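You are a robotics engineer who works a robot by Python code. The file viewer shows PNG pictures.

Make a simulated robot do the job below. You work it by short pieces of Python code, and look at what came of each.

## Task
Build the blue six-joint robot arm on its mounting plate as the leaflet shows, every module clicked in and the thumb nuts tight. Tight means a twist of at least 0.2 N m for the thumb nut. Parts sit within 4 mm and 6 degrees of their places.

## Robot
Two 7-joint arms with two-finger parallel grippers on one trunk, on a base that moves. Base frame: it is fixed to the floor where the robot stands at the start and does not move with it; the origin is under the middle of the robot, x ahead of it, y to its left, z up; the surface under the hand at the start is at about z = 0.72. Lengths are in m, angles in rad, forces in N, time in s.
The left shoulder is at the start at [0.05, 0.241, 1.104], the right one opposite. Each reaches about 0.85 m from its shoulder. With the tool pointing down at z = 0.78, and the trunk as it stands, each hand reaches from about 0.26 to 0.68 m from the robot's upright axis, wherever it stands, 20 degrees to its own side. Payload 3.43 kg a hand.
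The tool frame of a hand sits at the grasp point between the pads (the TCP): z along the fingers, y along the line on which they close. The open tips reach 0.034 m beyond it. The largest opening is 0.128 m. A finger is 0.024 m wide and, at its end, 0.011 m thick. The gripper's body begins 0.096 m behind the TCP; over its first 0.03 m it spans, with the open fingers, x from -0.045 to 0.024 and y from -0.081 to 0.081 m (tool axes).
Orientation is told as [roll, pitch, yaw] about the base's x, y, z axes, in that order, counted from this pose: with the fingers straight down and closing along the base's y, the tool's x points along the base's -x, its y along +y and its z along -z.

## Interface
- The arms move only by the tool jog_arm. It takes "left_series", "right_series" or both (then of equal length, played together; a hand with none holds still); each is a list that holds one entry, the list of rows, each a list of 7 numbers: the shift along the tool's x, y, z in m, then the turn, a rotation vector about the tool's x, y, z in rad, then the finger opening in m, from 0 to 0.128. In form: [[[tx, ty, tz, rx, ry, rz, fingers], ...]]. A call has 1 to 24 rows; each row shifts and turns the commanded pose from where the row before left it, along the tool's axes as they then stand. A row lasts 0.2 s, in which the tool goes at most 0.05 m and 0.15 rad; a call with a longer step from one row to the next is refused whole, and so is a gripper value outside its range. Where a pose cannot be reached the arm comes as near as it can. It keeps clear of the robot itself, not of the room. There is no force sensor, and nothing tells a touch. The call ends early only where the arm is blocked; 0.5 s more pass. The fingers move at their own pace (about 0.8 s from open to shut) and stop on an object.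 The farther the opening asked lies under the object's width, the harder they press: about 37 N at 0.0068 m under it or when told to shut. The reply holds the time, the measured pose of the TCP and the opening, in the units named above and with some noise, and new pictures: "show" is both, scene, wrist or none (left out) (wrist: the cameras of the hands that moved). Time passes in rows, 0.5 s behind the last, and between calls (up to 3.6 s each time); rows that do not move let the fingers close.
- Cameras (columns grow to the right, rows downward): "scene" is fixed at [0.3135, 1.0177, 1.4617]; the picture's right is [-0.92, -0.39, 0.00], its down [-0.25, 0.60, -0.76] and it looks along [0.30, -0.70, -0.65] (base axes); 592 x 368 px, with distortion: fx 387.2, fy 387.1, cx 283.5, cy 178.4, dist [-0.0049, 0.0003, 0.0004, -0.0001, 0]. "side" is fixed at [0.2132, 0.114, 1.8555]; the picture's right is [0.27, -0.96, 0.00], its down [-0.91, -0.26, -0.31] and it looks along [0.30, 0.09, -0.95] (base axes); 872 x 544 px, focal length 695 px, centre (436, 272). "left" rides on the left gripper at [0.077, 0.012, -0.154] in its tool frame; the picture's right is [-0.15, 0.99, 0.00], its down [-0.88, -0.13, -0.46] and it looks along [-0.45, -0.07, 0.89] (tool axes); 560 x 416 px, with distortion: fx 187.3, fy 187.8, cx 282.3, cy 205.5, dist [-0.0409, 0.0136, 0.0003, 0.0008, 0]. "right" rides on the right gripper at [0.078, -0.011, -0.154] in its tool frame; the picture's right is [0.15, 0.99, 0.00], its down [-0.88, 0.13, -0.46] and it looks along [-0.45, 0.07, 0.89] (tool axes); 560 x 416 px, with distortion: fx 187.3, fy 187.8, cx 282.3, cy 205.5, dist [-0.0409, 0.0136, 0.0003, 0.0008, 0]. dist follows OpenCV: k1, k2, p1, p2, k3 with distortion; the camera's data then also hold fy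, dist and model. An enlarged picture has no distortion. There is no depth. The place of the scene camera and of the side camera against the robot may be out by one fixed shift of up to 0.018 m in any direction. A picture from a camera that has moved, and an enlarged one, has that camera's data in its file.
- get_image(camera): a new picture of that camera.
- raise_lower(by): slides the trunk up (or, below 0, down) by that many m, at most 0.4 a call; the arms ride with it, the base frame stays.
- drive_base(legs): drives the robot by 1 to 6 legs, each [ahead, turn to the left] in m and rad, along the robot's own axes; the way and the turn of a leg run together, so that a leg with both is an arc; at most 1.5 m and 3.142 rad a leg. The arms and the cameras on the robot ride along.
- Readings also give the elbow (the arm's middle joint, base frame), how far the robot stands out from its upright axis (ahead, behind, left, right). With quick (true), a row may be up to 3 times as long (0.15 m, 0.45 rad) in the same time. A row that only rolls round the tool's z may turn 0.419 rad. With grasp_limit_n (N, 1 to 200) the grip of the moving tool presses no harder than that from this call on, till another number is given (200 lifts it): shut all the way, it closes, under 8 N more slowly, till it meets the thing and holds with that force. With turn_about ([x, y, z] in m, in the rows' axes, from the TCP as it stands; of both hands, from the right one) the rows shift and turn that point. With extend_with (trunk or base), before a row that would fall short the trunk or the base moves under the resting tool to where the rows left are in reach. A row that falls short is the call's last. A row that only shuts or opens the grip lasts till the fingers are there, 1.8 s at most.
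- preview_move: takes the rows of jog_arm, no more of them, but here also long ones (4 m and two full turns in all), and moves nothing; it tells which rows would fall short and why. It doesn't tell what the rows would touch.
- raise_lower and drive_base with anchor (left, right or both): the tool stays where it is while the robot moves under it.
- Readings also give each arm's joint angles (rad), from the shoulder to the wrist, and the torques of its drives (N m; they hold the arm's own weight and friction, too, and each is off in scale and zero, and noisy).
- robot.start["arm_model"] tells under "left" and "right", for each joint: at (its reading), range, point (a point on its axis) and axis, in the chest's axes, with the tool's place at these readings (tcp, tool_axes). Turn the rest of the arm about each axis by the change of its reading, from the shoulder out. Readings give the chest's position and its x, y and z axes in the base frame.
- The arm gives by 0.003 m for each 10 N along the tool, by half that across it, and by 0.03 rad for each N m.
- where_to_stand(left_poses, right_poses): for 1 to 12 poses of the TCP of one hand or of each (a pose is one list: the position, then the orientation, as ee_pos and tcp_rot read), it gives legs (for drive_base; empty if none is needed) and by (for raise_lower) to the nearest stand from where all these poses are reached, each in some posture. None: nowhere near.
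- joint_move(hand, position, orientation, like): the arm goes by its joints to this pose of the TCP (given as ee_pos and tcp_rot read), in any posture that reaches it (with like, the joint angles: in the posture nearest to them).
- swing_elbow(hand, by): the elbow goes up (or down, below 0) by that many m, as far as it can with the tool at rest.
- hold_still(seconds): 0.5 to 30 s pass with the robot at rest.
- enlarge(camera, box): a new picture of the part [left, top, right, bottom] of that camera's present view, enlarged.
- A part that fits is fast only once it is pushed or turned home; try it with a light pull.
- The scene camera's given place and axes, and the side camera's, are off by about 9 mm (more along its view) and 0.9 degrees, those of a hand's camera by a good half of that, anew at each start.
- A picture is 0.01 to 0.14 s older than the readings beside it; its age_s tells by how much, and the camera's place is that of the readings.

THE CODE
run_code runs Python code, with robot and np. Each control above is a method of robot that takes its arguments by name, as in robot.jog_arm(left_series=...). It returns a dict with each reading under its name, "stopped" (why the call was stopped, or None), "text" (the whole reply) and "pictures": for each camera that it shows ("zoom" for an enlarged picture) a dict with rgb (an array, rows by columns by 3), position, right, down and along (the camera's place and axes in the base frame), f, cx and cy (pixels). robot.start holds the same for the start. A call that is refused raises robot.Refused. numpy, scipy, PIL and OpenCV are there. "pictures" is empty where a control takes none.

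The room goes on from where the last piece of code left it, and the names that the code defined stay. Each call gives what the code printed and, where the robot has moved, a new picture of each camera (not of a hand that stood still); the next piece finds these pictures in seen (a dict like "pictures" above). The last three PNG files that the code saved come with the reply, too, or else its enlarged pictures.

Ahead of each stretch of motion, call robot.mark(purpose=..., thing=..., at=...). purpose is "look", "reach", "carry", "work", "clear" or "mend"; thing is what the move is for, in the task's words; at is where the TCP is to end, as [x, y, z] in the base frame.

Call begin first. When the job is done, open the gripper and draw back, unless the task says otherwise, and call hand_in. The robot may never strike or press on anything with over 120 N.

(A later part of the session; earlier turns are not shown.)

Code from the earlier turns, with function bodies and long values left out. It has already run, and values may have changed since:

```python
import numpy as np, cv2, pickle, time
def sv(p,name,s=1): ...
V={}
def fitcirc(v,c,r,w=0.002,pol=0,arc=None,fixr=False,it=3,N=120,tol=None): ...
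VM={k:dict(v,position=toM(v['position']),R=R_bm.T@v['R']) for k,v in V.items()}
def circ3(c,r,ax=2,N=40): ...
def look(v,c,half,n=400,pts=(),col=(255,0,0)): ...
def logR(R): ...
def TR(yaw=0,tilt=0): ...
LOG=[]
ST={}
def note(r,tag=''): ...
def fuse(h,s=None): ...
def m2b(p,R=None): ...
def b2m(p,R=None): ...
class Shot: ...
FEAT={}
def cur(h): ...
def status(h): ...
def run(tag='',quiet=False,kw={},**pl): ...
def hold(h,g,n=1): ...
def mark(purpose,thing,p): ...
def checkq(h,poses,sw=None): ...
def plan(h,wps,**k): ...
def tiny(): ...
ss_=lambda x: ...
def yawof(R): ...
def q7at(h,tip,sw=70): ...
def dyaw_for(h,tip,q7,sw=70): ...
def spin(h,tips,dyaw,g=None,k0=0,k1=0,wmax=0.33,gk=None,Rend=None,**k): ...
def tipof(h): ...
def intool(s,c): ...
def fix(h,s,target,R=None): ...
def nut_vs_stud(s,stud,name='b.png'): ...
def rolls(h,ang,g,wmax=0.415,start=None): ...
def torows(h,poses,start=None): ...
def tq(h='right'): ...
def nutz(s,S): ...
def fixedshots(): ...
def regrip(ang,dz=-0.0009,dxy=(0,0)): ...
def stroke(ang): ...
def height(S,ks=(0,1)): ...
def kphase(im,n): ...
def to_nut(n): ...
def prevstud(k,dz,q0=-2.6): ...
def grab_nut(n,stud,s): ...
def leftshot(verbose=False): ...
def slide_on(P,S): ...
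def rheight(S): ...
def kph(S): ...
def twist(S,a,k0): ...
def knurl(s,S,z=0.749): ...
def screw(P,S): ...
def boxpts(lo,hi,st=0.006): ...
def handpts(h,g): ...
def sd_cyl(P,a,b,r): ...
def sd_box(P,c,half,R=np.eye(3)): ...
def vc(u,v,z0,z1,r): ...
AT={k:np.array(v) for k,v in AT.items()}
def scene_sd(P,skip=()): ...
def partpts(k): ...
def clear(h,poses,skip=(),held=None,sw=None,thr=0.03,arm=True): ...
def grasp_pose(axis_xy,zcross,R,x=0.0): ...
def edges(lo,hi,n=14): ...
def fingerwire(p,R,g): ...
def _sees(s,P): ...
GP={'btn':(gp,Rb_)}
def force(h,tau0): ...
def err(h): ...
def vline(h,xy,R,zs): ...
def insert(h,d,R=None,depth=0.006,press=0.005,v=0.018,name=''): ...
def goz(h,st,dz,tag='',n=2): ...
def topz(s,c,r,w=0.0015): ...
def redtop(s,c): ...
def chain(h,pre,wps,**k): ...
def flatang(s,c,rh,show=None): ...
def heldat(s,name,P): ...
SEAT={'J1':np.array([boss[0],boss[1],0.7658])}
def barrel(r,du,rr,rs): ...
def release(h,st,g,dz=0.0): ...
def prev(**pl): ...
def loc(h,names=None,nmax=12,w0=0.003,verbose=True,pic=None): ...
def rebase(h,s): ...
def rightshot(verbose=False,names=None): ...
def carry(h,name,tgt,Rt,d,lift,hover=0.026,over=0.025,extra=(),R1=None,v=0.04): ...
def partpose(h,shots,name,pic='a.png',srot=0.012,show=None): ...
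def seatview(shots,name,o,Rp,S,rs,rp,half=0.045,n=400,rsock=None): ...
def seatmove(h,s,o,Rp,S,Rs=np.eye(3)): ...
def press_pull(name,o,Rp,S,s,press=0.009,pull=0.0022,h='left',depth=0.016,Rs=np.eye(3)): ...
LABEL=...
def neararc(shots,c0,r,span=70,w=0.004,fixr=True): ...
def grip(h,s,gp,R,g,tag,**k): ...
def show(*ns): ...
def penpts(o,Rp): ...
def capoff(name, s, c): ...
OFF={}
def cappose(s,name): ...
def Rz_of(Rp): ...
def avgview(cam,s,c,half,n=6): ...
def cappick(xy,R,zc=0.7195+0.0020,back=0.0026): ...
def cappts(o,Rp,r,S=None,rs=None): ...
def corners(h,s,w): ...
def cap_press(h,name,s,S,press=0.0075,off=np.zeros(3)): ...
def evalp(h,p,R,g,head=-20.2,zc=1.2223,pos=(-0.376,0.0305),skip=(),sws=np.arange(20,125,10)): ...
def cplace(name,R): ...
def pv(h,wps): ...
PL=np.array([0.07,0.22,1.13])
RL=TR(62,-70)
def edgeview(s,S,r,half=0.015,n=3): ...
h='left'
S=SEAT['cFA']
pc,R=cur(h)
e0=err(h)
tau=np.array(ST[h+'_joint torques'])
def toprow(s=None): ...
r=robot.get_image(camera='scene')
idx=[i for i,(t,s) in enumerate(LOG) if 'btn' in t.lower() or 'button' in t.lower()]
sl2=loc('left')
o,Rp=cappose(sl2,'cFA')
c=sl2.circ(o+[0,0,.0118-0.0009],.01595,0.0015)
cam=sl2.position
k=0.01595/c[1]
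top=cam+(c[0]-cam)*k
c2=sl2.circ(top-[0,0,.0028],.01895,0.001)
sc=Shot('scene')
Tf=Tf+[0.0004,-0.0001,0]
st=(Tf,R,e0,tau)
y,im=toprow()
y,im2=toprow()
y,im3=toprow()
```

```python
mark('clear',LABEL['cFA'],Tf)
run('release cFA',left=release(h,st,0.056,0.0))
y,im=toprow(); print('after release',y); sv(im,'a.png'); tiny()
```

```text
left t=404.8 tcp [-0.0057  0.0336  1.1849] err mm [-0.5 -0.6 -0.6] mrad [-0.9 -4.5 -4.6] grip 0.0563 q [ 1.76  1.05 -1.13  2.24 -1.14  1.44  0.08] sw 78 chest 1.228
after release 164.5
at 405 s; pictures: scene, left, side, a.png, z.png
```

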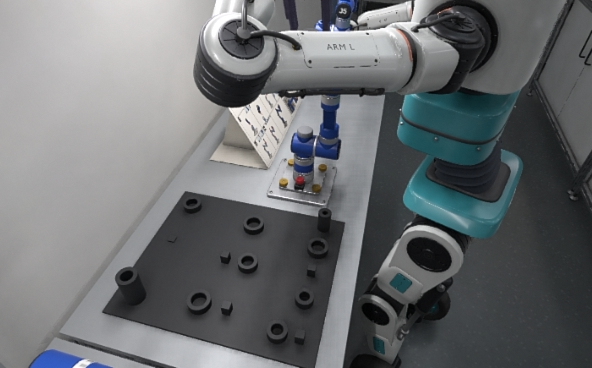

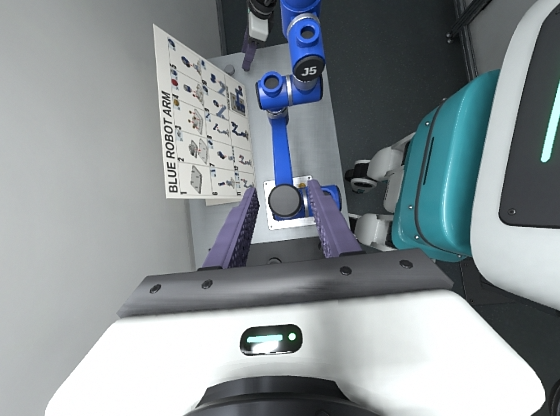

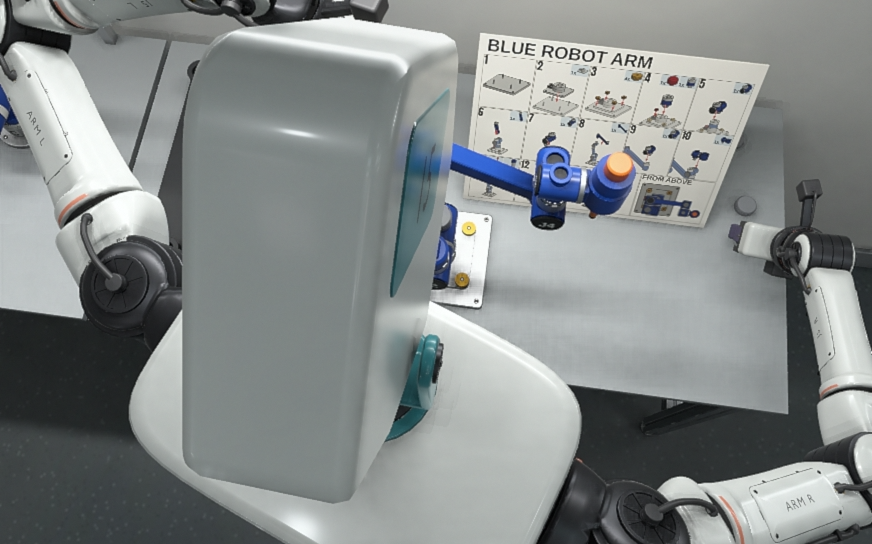

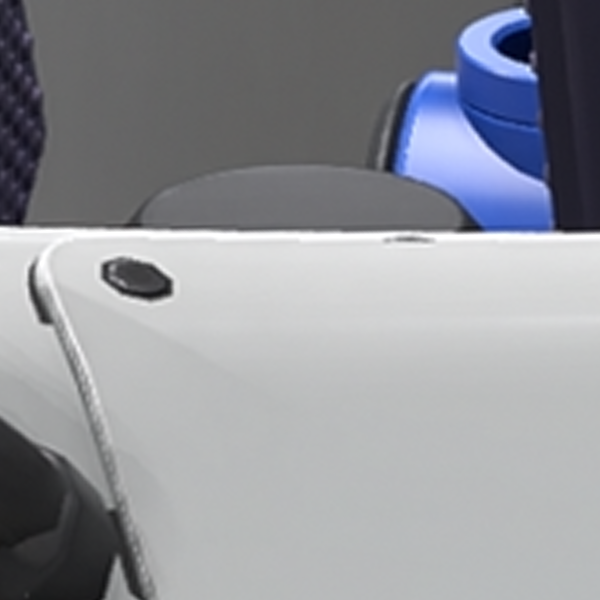

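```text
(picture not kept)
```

```python
sc=Shot('scene'); B=AT['btn']
imB=[edgeview(sc,B,.011,0.015,4), sc.look(B+[0,0,.004],0.02,600,[circ3(B,.011),circ3(B+[0,0,.009],.011),circ3(B+[0,0,.0115],.0088)])]
pc,R=cur('left')
psL=plan('left',[(pc-0.035*R[:,2]+[0,0.005,0],R),([0.035,0.15,1.2],TR(76,-50),0.09),(PL,RL,0.09)],blend=[0.02,0.05],v=0.04)
mark('clear',LABEL['cFA'],PL); run('left back',left=psL)
sl=loc('left'); imB.append(sl.look(B+[0,0,.004],0.02,600,[circ3(B,.011),circ3(B+[0,0,.009],.011),circ3(B+[0,0,.0115],.0088)]))
sv(np.hstack(imB),'b.png')
sv(np.hstack([edgeview(sl,SEAT['cFA'],.0189),sl.look(SEAT['cFA']+[0,0,.004],0.03,600)]),'c.png')
note(robot.preview_move(right_series=[[[0,0,0,0,0,0,0.048]]]) and LOG[-1][1],'x') if False else None
sr=Shot('right'); P=np.r_[AT['cJ5'][:2],0.7313]; c=sr.circ(P,.009,0.002); c2=sr.circ(P-[0,0,.0028],.012,0.0015); print(c,c2); tiny()
```

```text
left t=407.0 tcp [0.0699 0.2199 1.1294] err mm [-0.1 -0.1 -0.6] mrad [-2.5 -6.  -3.8] grip 0.0902 q [ 1.23  1.53 -1.26  1.6  -0.37  1.63 -1.62] sw 90 chest 1.228
  left nutB:0.4 nutC:0.3 s_nl:0.6 nutD:0.5 s_fr:0.5 | tcp [0.07   0.2204 1.1292] vis-read [ 0.1  0.5 -0.2] [0.5 0.2 0.3]
(array([ 0.0979, -0.5147,  0.7313]), np.float64(0.009042094681310415), np.float64(0.9333333333333333), 5.940862781029968e-05) (array([ 0.0976, -0.5148,  0.7285]), np.float64(0.012302183198654627), np.float64(0.7333333333333333), 0.00011403440523252028)
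at 407 s; pictures: scene, left, side, b.png, c.png, z.png
```

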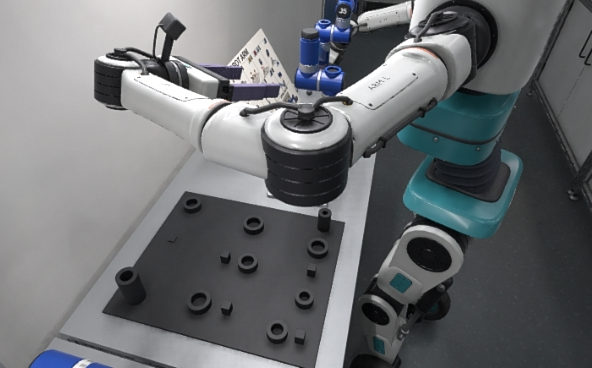

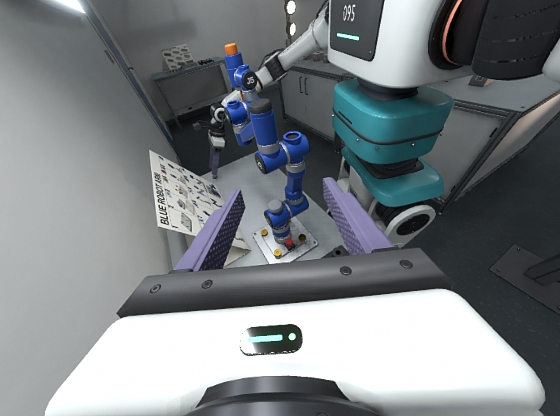

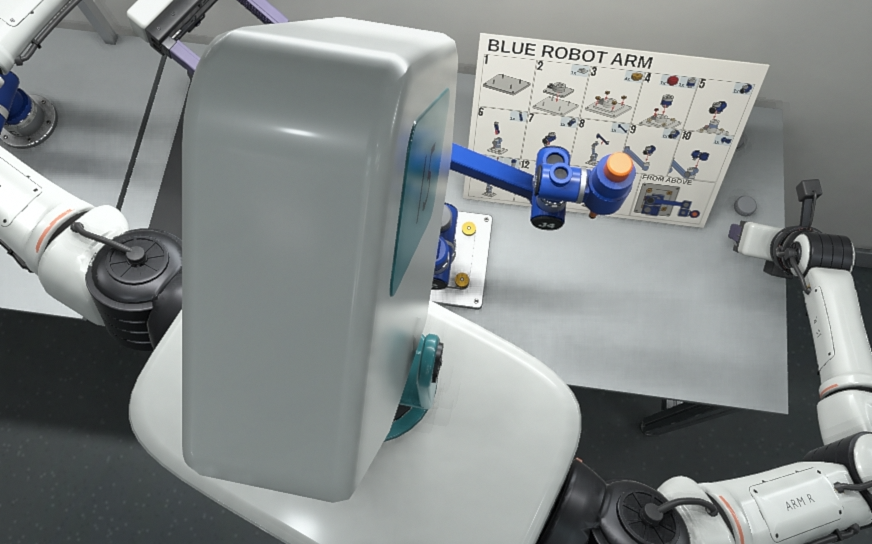

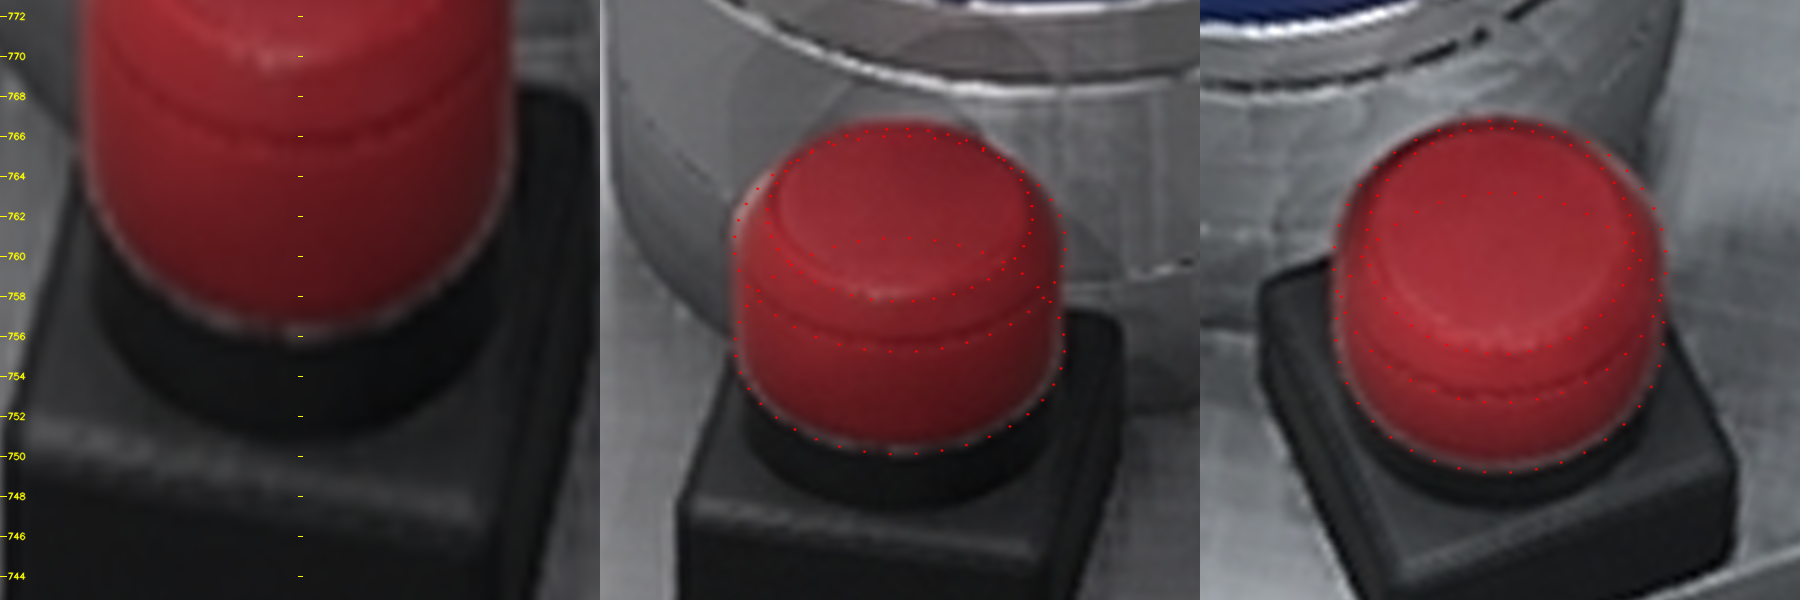

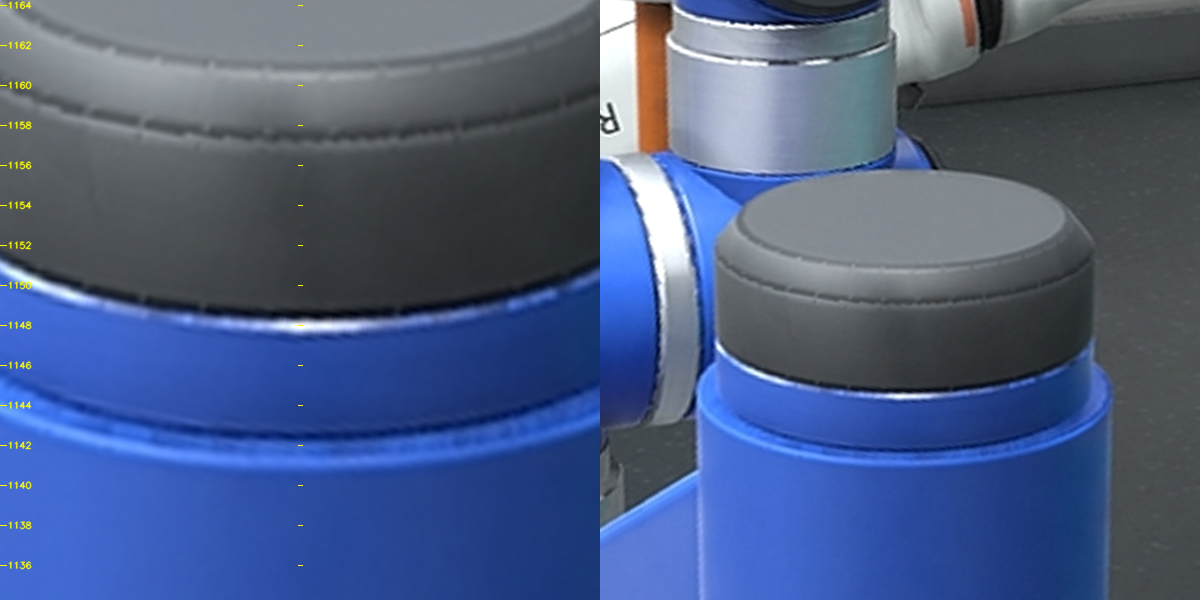

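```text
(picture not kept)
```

```python
print(list(V.keys())); print(list(VM.keys()))
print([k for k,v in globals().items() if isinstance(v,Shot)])
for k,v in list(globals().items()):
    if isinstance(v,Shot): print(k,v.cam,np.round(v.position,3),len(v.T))
for k in V:
    v=V[k]; print(k,type(v),list(v.keys()) if isinstance(v,dict) else '')
    break
```

```text
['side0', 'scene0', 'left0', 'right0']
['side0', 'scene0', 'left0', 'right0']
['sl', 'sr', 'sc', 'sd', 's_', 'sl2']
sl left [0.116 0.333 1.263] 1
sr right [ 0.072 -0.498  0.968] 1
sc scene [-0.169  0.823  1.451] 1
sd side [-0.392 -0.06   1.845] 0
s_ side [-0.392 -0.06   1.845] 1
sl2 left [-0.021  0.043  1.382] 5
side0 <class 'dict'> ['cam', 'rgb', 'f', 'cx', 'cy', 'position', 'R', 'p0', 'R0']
at 407 s; pictures: none, as the robot has not moved
```

```python
def avgshot(s,c,rad,n=8):
    o=[]
    for i in range(n): s.T=[]; v=s.view(c,rad); o.append(v['rgb'].astype(float))
    v=dict(v); v['rgb']=np.mean(o,0); return v
v=avgshot(sl,B+[0,0,.003],0.02)
vg=dict(v,rgb=(255*(v['rgb']/255)**0.5).astype(np.uint8)); vv=dict(v,rgb=v['rgb'].astype(np.uint8))
a0=np.degrees(np.arctan2(*(sl.position-B)[[1,0]])); print(a0)
print('collar foot',fitcirc(vg,[B[0],B[1],0.7500],0.0102,0.001,pol=1,arc=(a0-75,a0+75)))
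print('head foot',fitcirc(vg,[B[0],B[1],0.7560],0.011,0.0008,pol=-1,arc=(a0-80,a0+80)))
print('top',fitcirc(vg,[B[0],B[1],0.7678],0.008,0.0008))
im=look(vg,B+[0,0,.003],0.02,800,[]); im2=look(vg,B+[0,0,.003],0.02,800,[circ3([B[0],B[1],.75],.0102),circ3([B[0],B[1],.756],.011),circ3([B[0],B[1],.765],.011),circ3([B[0],B[1],.768],.008)],col=(0,255,0))
sv(np.hstack([im,im2]),'a.png'); tiny()
```

```text
68.29879854541402
collar foot (array([0.0009, 0.0448, 0.75  ]), np.float64(0.010858738549342028), np.float64(1.0), 6.733019952294711e-05)
head foot (array([0.0011, 0.0451, 0.756 ]), np.float64(0.011025537653695697), np.float64(1.0), 7.014189719327434e-05)
top (array([0.0013, 0.0445, 0.7678]), np.float64(0.00919526482069715), np.float64(0.8166666666666667), 0.0002336916968500197)
at 407 s; pictures: a.png, z.png
```

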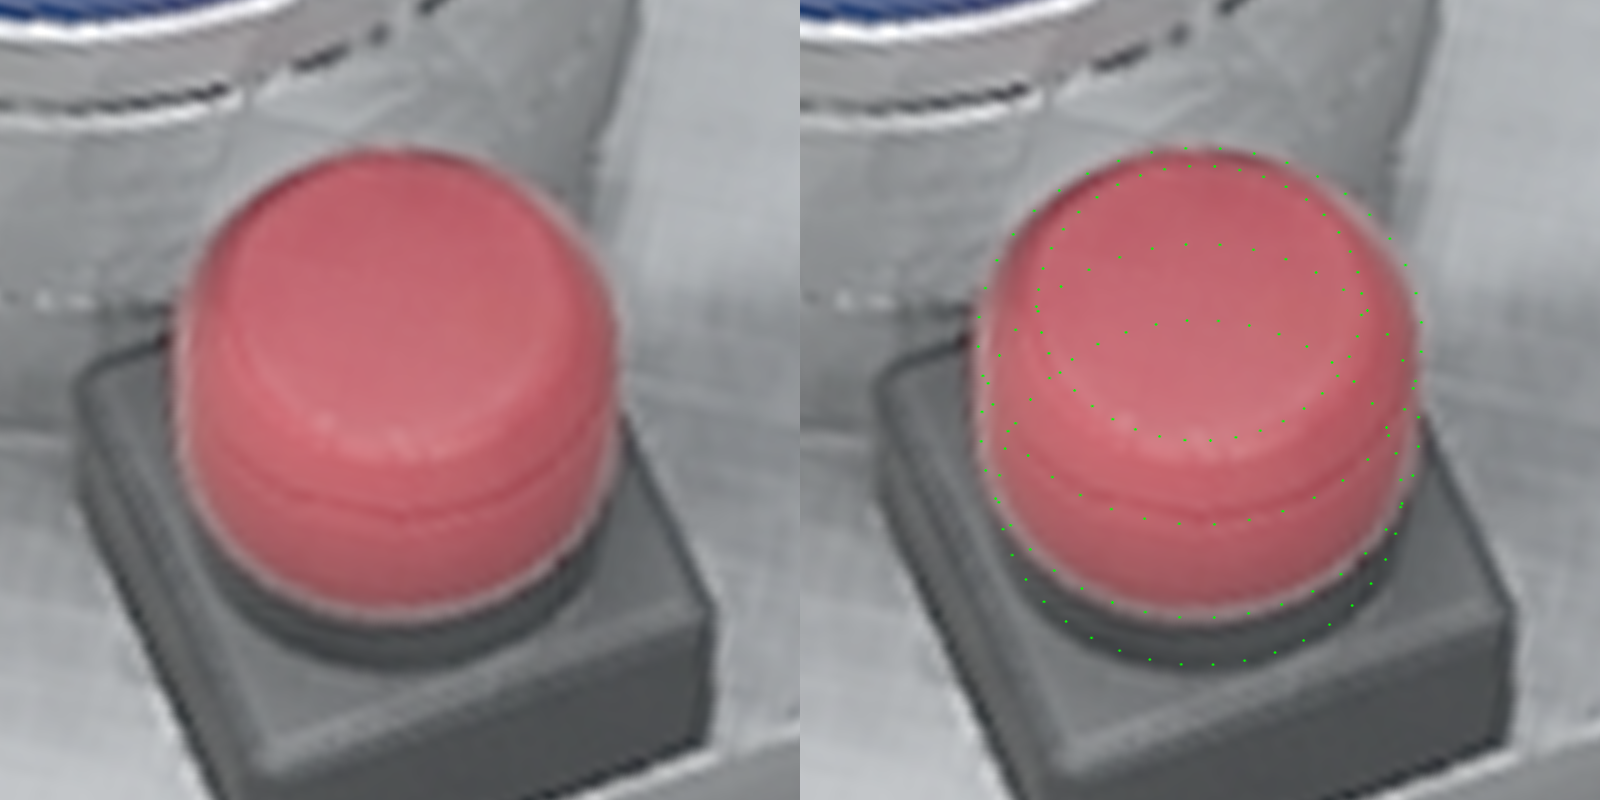

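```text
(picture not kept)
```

```python
h='right'
def capfit(s,xy,r,z=0.7315,n=4):
    P=np.r_[xy[:2],z]; v=avgshot(s,P,r+0.004,n); v['rgb']=v['rgb'].astype(np.uint8)
    c=fitcirc(v,P,r-0.003,0.0012,pol=-1); c=fitcirc(v,c[0],c[1],0.0006,pol=-1); k=(r-0.00305)/c[1]
    print('  top',np.round(c[0],4),'r %.2f q %.2f'%(c[1]*1e3,c[2]),'z by size %.4f'%(s.position[2]+(z-s.position[2])*k)); return c[0]
sr=Shot('right')
c5=capfit(sr,[0.0979,-0.5147],.012); c3=capfit(sr,[0.1618,-0.518],.018)
AT['cJ5'][:2]=c5[:2]
Rg=TR(-185,-28); gp=cappick(AT['cJ5'],Rg,zc=0.7217,back=0.003)
rebase(h,sr); mark('reach',LABEL['cJ5'],gp)
tgt,Rt=grip(h,sr,gp,Rg,0.012,'cJ5'); print(tgt,ST['right_grip_width'])
sr2=Shot('right'); c5=capfit(sr2,c5,.012)
tp=corners(h,sr2,ST['right_grip_width']); print('corner z',[round(t[:,2].min(),4) for t in tp])
sl=loc('left'); P=np.r_[c5[:2],0.7195]
sv(np.hstack([s.look(P+[0,0,.008],0.03,500,cappts(P,np.eye(3),.012)+tp) for s in (sr2,sl)]+[sl.look(P+[0,0,.008],0.03,500)]),'a.png'); tiny()
```

```text
top [ 0.098  -0.5147  0.7315] r 9.02 q 0.99 z by size 0.7334
  top [ 0.162  -0.5181  0.7315] r 15.75 q 0.84 z by size 0.7435
right t=408.7 tcp [ 0.0901 -0.5136  0.7563] err mm [ 0.4  0.4 -1. ] mrad [ 2.2  0.8 -1.3] grip 0.0226 q [ 0.91  0.74 -1.25  1.03 -1.92  0.71  0.01] sw 84 chest 1.228
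[ 0.0897 -0.5139  0.7574] 0.0226
  top [ 0.0984 -0.5143  0.7315] r 8.98 q 0.99 z by size 0.7322
corner z [np.float64(0.7206), np.float64(0.7207)]
  left nutB:0.4 nutC:0.3 s_nl:0.4 nutD:0.4 s_fr:0.5 | tcp [0.0699 0.2204 1.1293] vis-read [ 0.1  0.8 -0.4] [ 0.8  0.  -0.2]
at 409 s; pictures: scene, right, side, a.png, z.png
```

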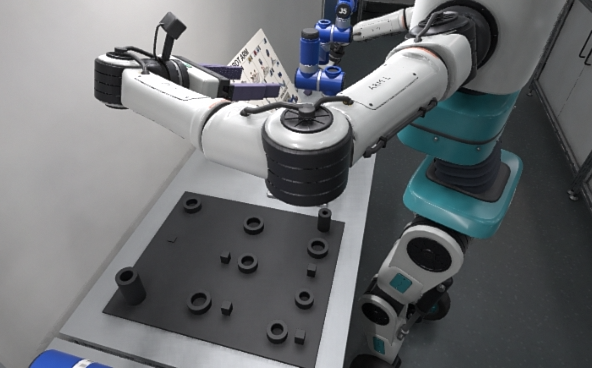

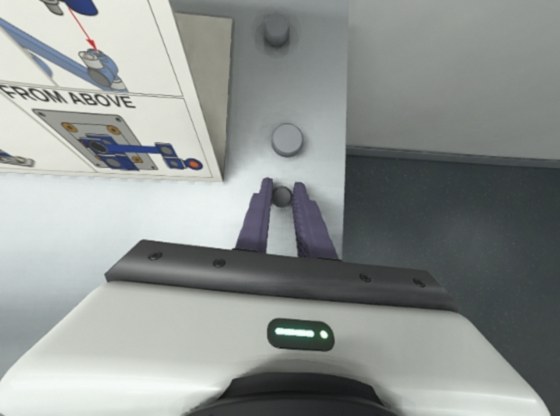

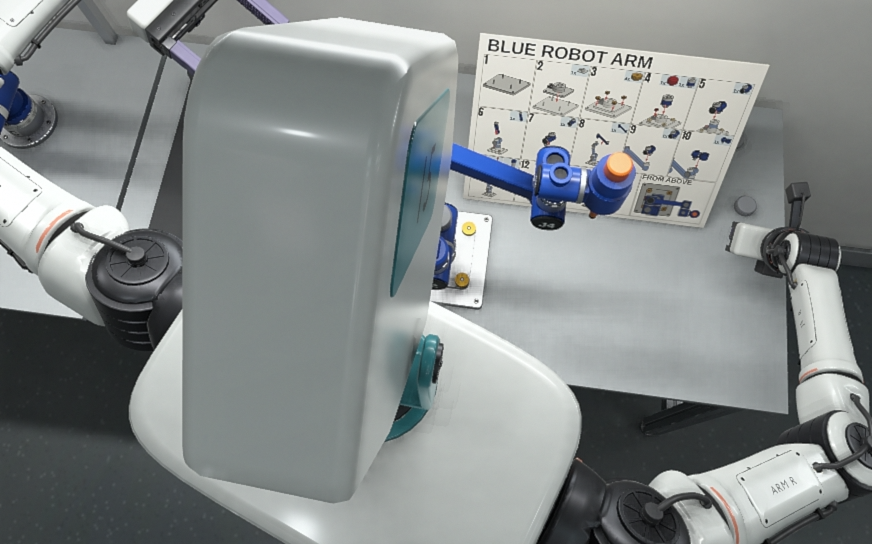

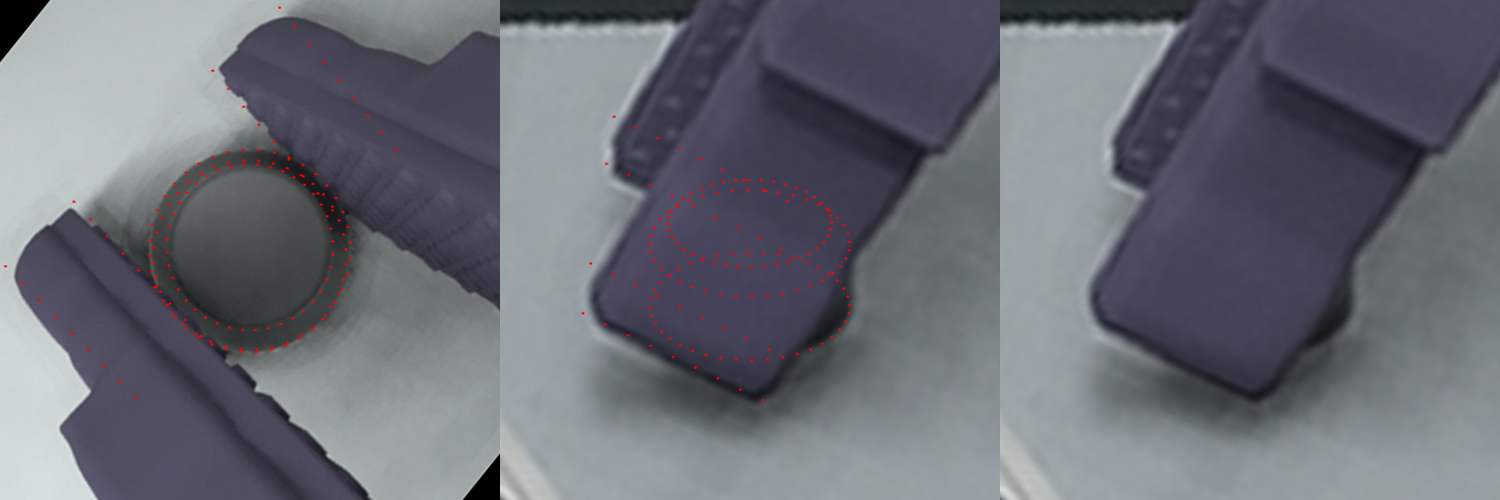

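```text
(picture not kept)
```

```python
OFF['cJ5']=capoff('cJ5',sr2,[c5[0],c5[1],0.7197]); GP['cJ5']=(AT['cJ5']-sr2.tcp()[1]@OFF['cJ5'][0],sr2.tcp()[1])
S=SEAT['cJ5']; R1=TR(-90,-28); hov=S+[0,0,0.012]-R1@OFF['cJ5'][0]; print(hov)
wp=[(tgt+[0,0,0.02],Rt),(tgt+[-0.03,0.02,0.14],TR(-172,-28)),(hov+[0.075,-0.05,0.03],TR(-102,-28)),(hov+[0.003,0.0,0.014],R1),(hov,R1)]
ps=plan(h,wp,blend=[0.005,0.07,0.06,0.012],v=0.045); print(len(ps))
prev(right=ps); clear(h,ps[1:],held=('cJ5',GP['cJ5']),sw=84); print(np.round(checkq(h,ps[::3]),2))
```

```text
[-0.0537 -0.1479  1.2343]
18
  clear right: held-J5 12.2@16, finger-J5 13.2@16, finger-pen 19.0@14, held-tool 19.5@14, held-pen 21.2@14, finger-tool 21.3@14
[[ 0.94  0.78 -1.25  1.1  -1.93  0.76  0.05 84.1  -0.3  -0.47  1.09]
 [ 1.08  1.01 -1.24  1.47 -1.77  0.97 -0.09 84.1  -0.35 -0.51  1.14]
 [ 1.37  1.06 -1.35  1.67 -1.54  1.15 -0.26 84.1  -0.34 -0.52  1.19]
 [ 1.67  0.96 -1.44  1.71 -1.29  1.33 -0.41 84.1  -0.32 -0.51  1.25]
 [ 1.88  0.75 -1.42  1.59 -1.05  1.52 -0.57 84.1  -0.27 -0.48  1.3 ]
 [ 1.96  0.61 -1.32  1.61 -0.88  1.63 -0.65 84.1  -0.24 -0.45  1.33]]
at 409 s; pictures: scene, side
```

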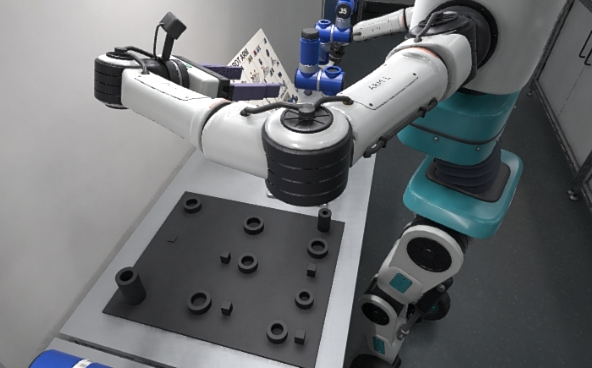

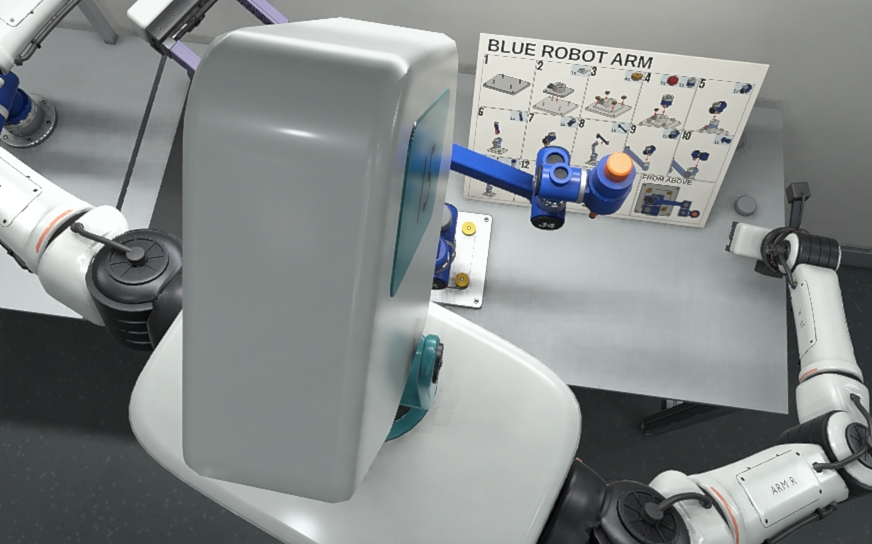

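```python
mark('carry',LABEL['cJ5'],hov); run('carry cJ5',right=ps)
FEAT.pop('J5s',None); FEAT['J3s']=(SEAT['cJ3'].copy(),0.0179,0); FEAT['cFAt']=(np.array([-0.007,0.0253,1.1597]),0.01595,0)
sr=loc('right'); sl=loc('left'); sd=Shot('side')
o,Rp=cappose(sr,'cJ5'); print(o,logR(Rp),o-S); capfit(sr,o,.012,o[2]+.012)
tp=corners(h,sr,ST['right_grip_width'])
sv(np.hstack([s.look(S+[0,0,.01],0.025,500,cappts(o,Rp,.012,S,.012)) for s in (sr,sl,sd)]),'a.png'); tiny()
```

```text
right t=412.8 tcp [-0.0537 -0.1474  1.2314] err mm [ 0.   0.5 -2.9] mrad [ 4.7  4.2 -0.3] grip 0.0226 q [ 1.69  0.56 -1.    1.75 -1.03  1.75 -0.51] sw 69 chest 1.227
  right cFAt:0.3 J3s:0.5 nutA:0.7 s_fr:0.5 | tcp [-0.0536 -0.1489  1.2312] vis-read [ 0.1 -1.4 -0.2] [-0.6 -0.2  0.4]
  left J3s:0.1 nutB:0.3 nutC:0.2 s_nl:0.5 nutD:0.4 s_fr:0.5 | tcp [0.0696 0.2206 1.1288] vis-read [ 0.5  0.3 -0.3] [0.4 0.3 0.3]
[-0.0537 -0.1403  1.1946] [ 0.0053 -0.0028  1.6596] [ 0.     -0.0008  0.0089]
  top [-0.0535 -0.1403  1.2066] r 8.99 q 0.77 z by size 1.2075
at 413 s; pictures: scene, right, side, a.png, z.png
```

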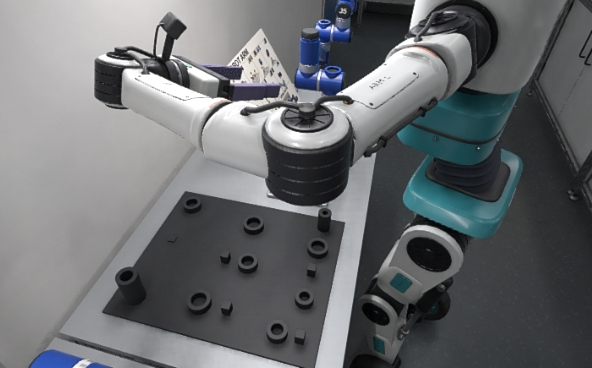

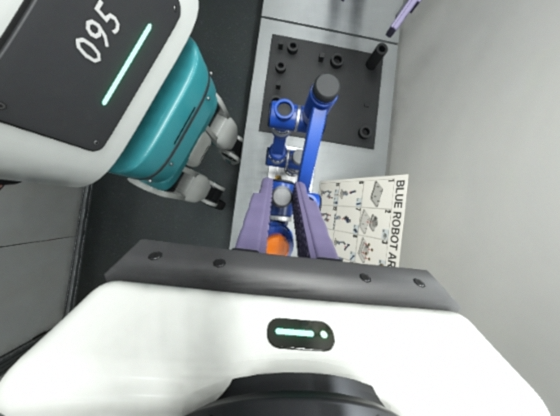

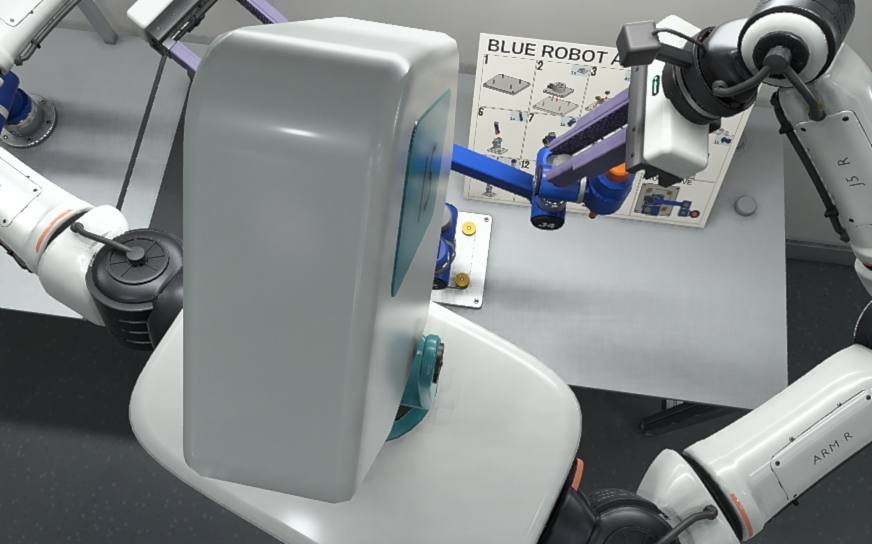

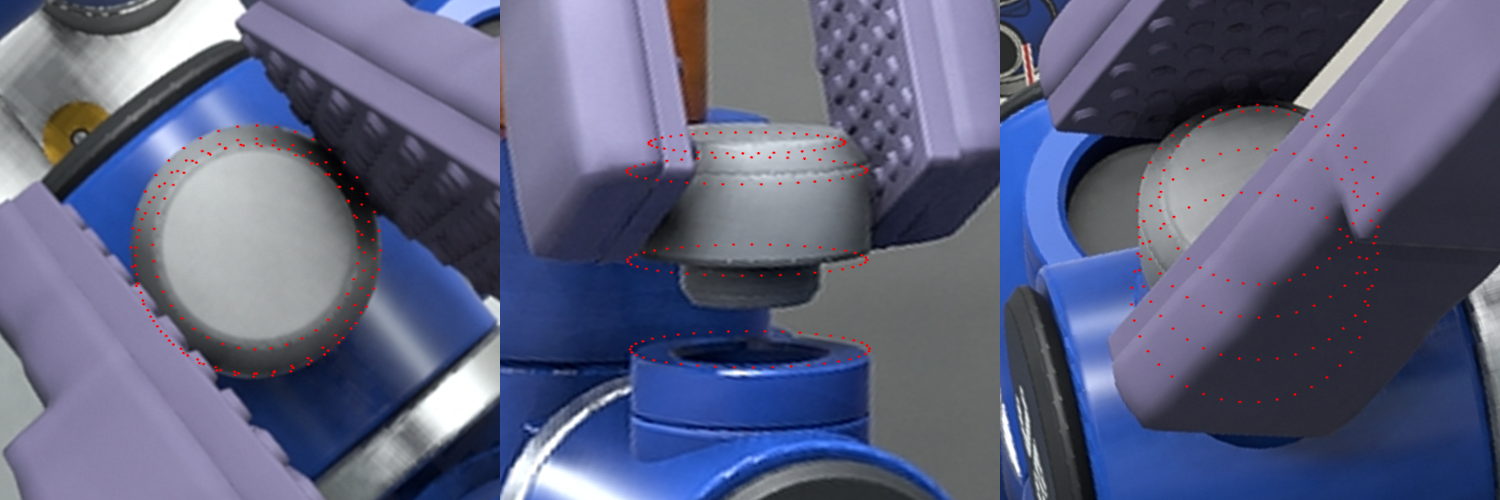

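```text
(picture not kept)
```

```python
st=cap_press(h,'cJ5',sr,S,press=0.009,off=np.array([0.0001,0.0002,0.0006]))
sl=loc('left',verbose=False)
sv(np.hstack([sl.look(S+[0,0,.005],0.022,600),edgeview(sl,S,.012)]),'a.png'); tiny()
```

```text
right t=414.0 tcp [-0.0547 -0.148   1.2204] err mm [-0.8 -0.9  4.6] mrad [ 7.2 -6.8 -2.1] grip 0.0226 q [ 1.68  0.58 -1.02  1.79 -1.04  1.72 -0.52] sw 70 chest 1.228
   err change mm [-0.8 -1.4  7.5] force [  0.1   0.9 -16.4] hand from seat mm -1.5
at 414 s; pictures: scene, right, side, a.png, z.png
```

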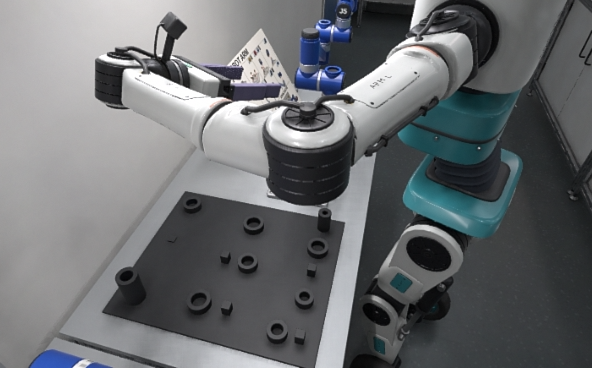

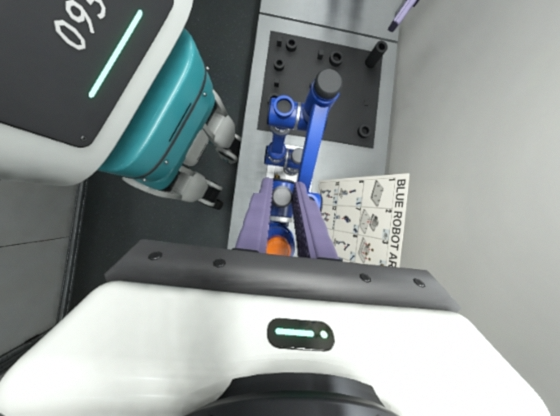

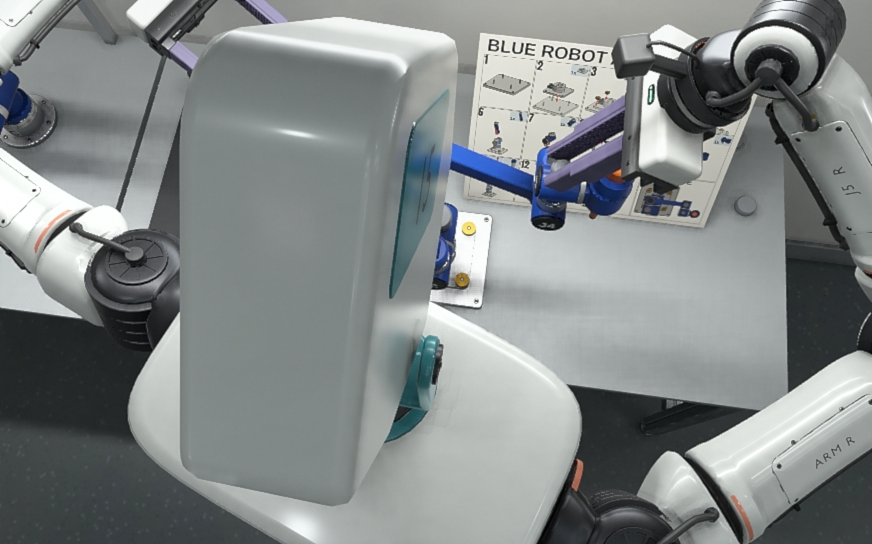

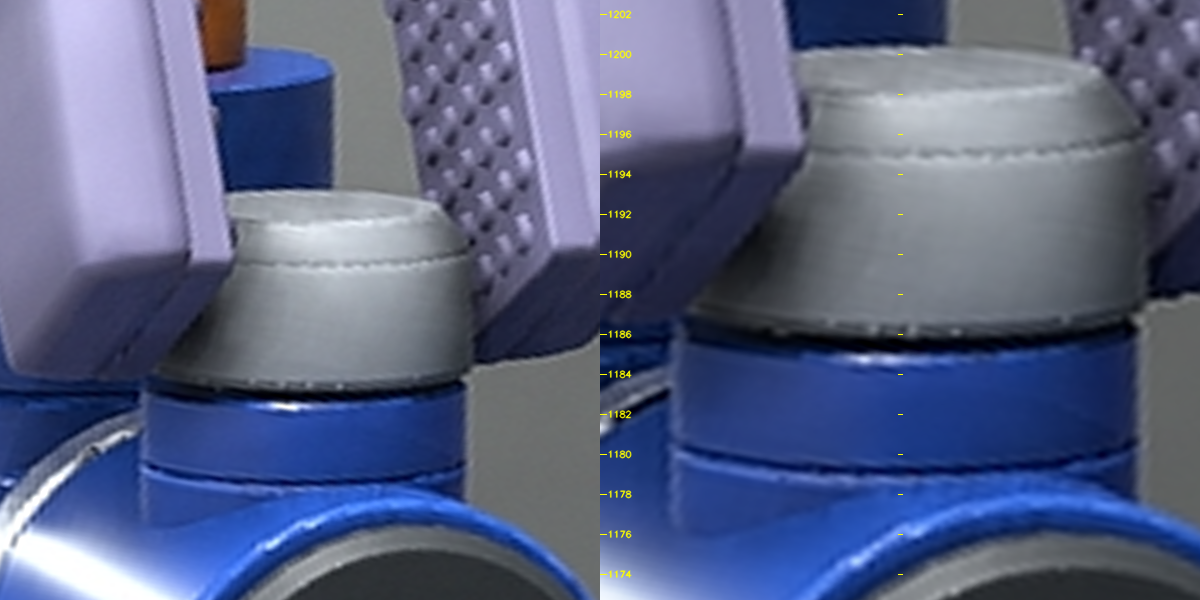

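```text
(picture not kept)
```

```python
T,R,e0,tau=st
T=T+[0.0003,0.0003,0]
mark('mend',LABEL['cJ5'],T+[0,0,0.0016])
a=m2b(T+[0,0,-0.0008],R); b=m2b(T+[0,0,0.0016],R)
run('regrip cJ5',left=None) if False else run('regrip cJ5',right=[(*a,0.012),(*a,0.031),(*b,0.031),(*b,0.031)])
sl=loc('left',verbose=False); im0=edgeview(sl,S,.012); im1=sl.look(S+[0,0,.005],0.022,600)
sv(np.hstack([im1,im0]),'a.png'); tiny()
```

```text
right t=415.4 tcp [-0.0537 -0.1474  1.2238] err mm [-0.1 -0.6 -2.7] mrad [ 2.3 -2.6 -2.7] grip 0.0315 q [ 1.69  0.58 -1.02  1.78 -1.04  1.73 -0.52] sw 70 chest 1.227
at 415 s; pictures: scene, right, side, a.png, z.png
```

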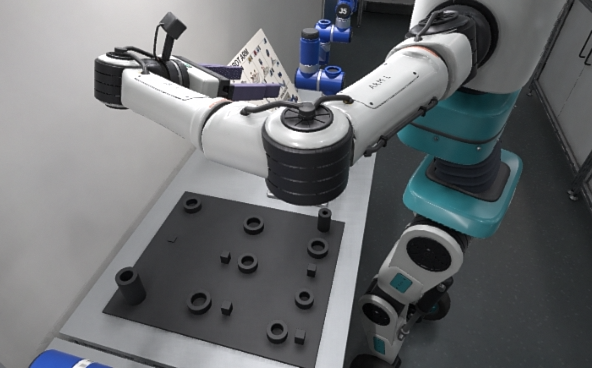

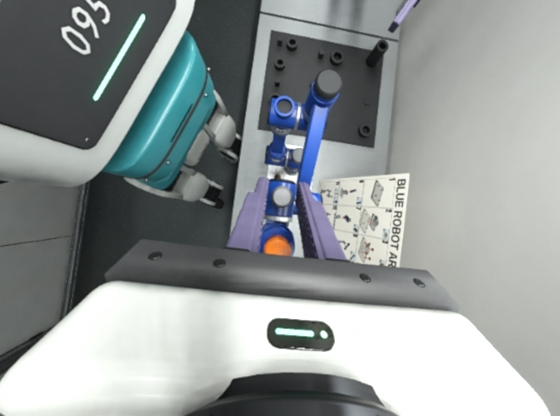

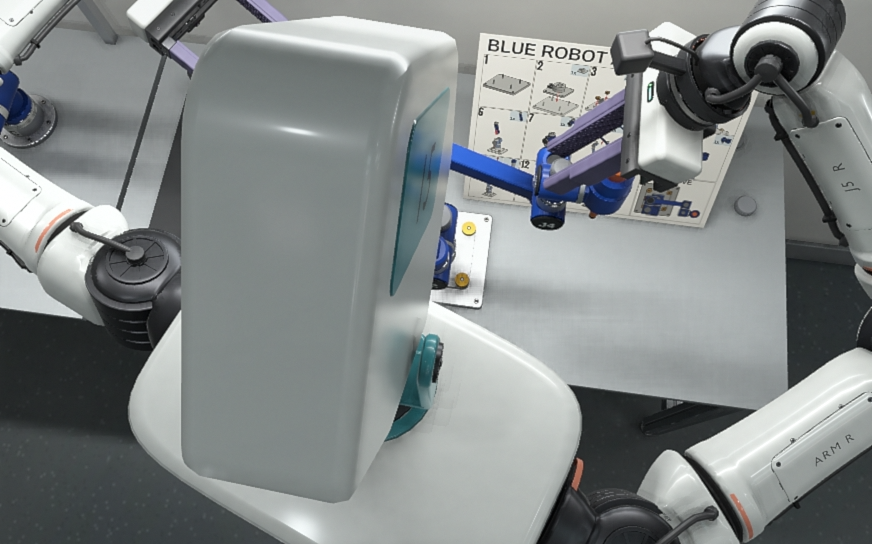

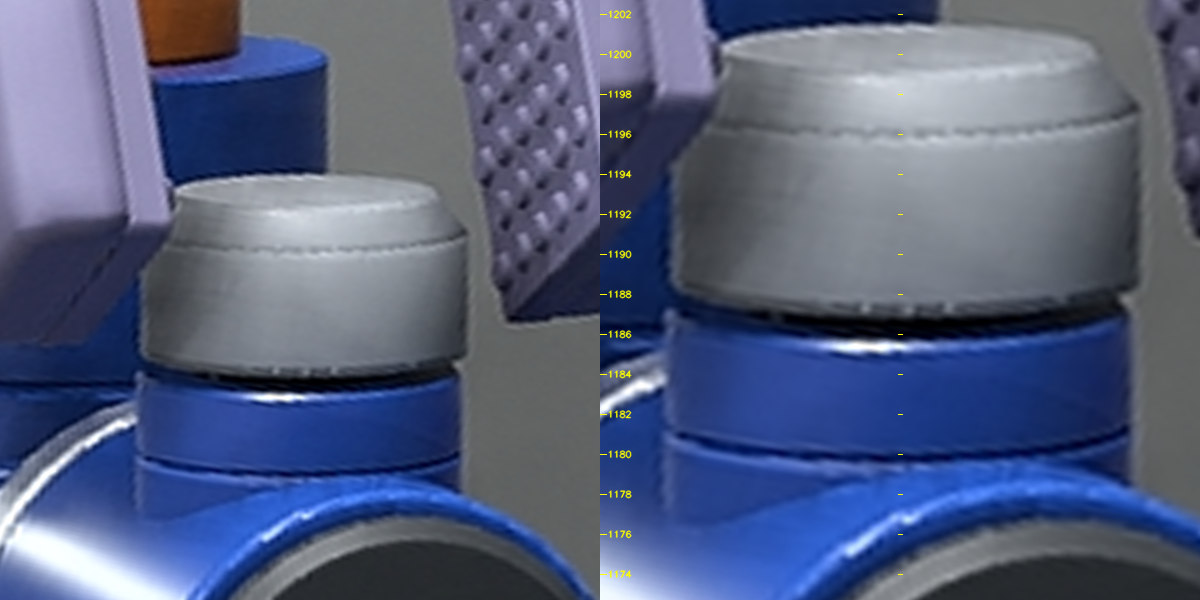

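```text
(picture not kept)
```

```python
Tg=cur(h)[0]; Tf=Tg-[0,0,0.0012]; e0=err(h); tau=np.array(ST[h+'_joint torques']); st=(Tf,R,e0,tau)
mark('work',LABEL['cJ5'],Tf)
run('grip and press cJ5',right=[(*m2b(Tg,R),0.012)]+[(p,R_,0.012) for p,R_,g in vline(h,Tf,R,Tf[2]+np.array([-0.002,-0.006,-0.0095]))])
print('err change',np.round((err(h)-e0)*1e3,1),'force',np.round(force(h,tau),1),'hand from seat %.1f'%(((err(h)-e0)[2]-0.0095)*1e3))
sl=loc('left',verbose=False); sv(np.hstack([sl.look(S+[0,0,.005],0.022,600),edgeview(sl,S,.012)]),'a.png'); tiny()
```

```text
right t=416.9 tcp [-0.0548 -0.1485  1.2239] err mm [-1.2 -1.6  8.1] mrad [11.5 -8.6 -4.4] grip 0.0222 q [ 1.68  0.59 -1.02  1.78 -1.04  1.72 -0.52] sw 70 chest 1.229
err change [-1.1 -1.1 10.8] force [ -2.4  -0.2 -22.9] hand from seat 1.3
at 417 s; pictures: scene, right, side, a.png, z.png
```

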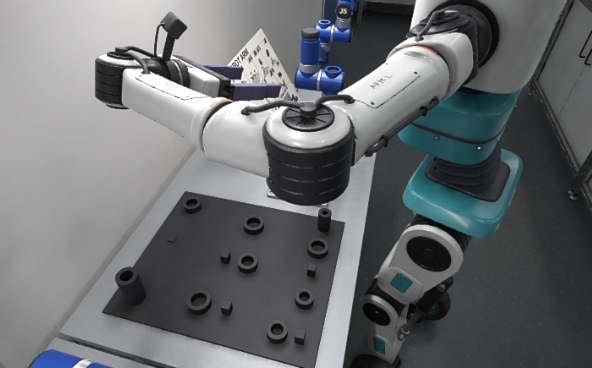

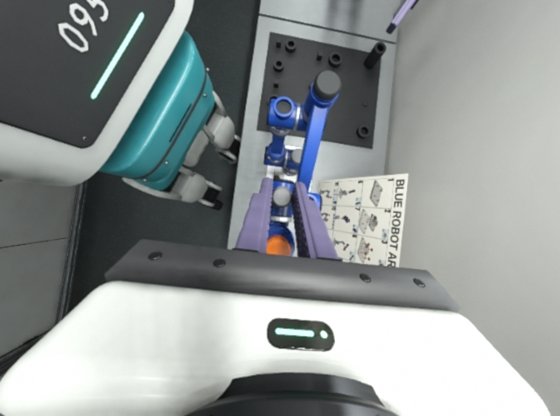

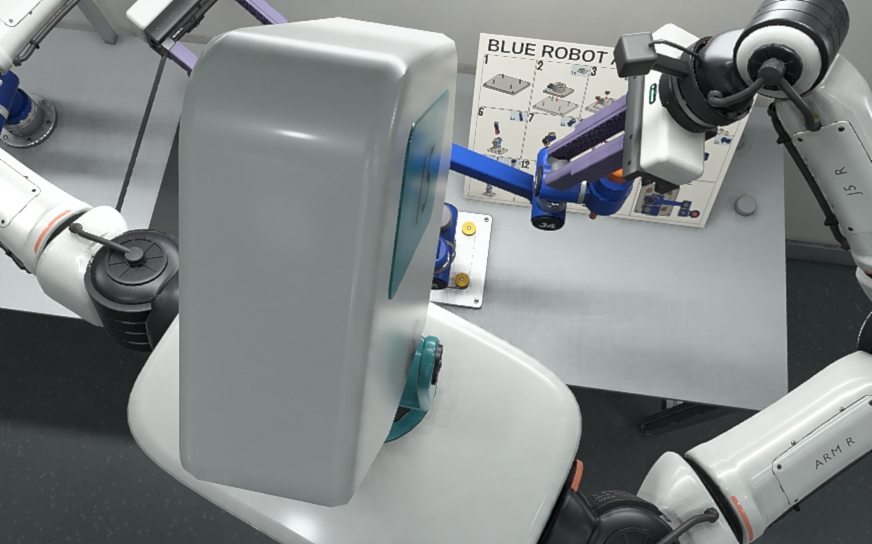

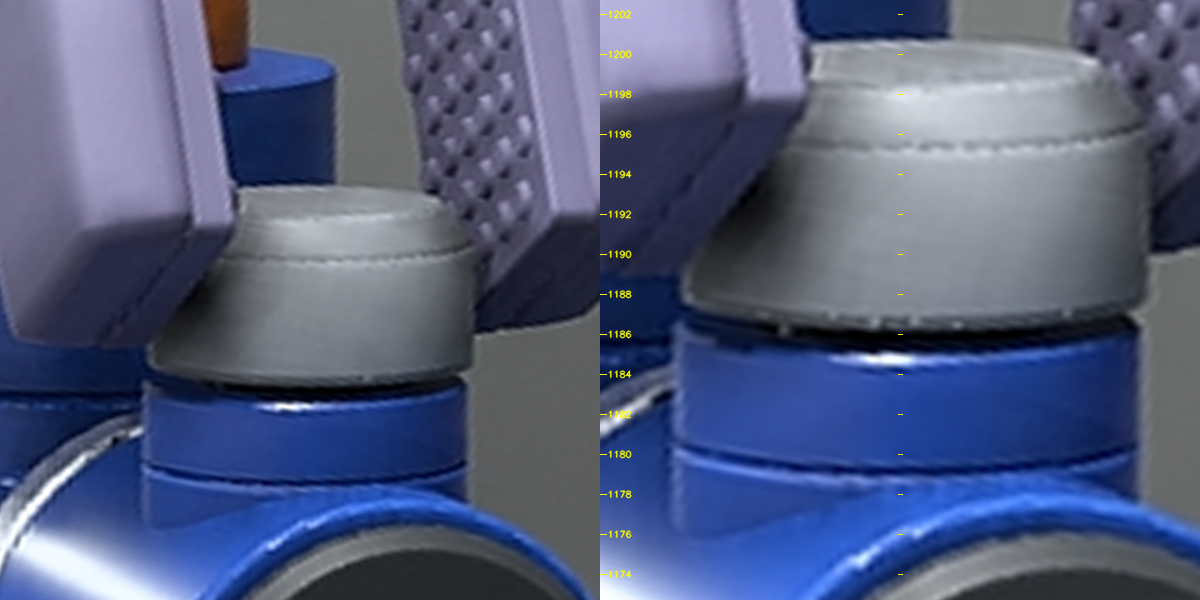

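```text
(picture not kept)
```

```python
sr=loc('right'); c=capfit(sr,S,.012,S[2]+.0125); print(c-S)
sd=Shot('side'); 
sv(np.hstack([sr.look(S+[0,0,.0],0.035,700,[circ3(S,.012)]),sd.look(S+[0,0,.0],0.035,700,[circ3(S,.012)])]),'a.png'); tiny()
print(ST['right_joint torques'],tau)
```

```text
right cFAt:0.4 J3s:0.4 nutA:0.2 | tcp [-0.0547 -0.1489  1.2246] vis-read [ 0.1 -0.4  0.7] [-1.1 -0.2  0.3]
  top [-0.0543 -0.1404  1.1982] r 8.96 q 0.80 z by size 1.1984
[-0.0006 -0.0009  0.0125]
[3.88, -1.7, -1.2, 1.88, -0.52, 1.21, -0.27] [11.3  -1.97  6.11 -2.08  0.37 -0.23 -0.18]
at 417 s; pictures: a.png, z.png
```

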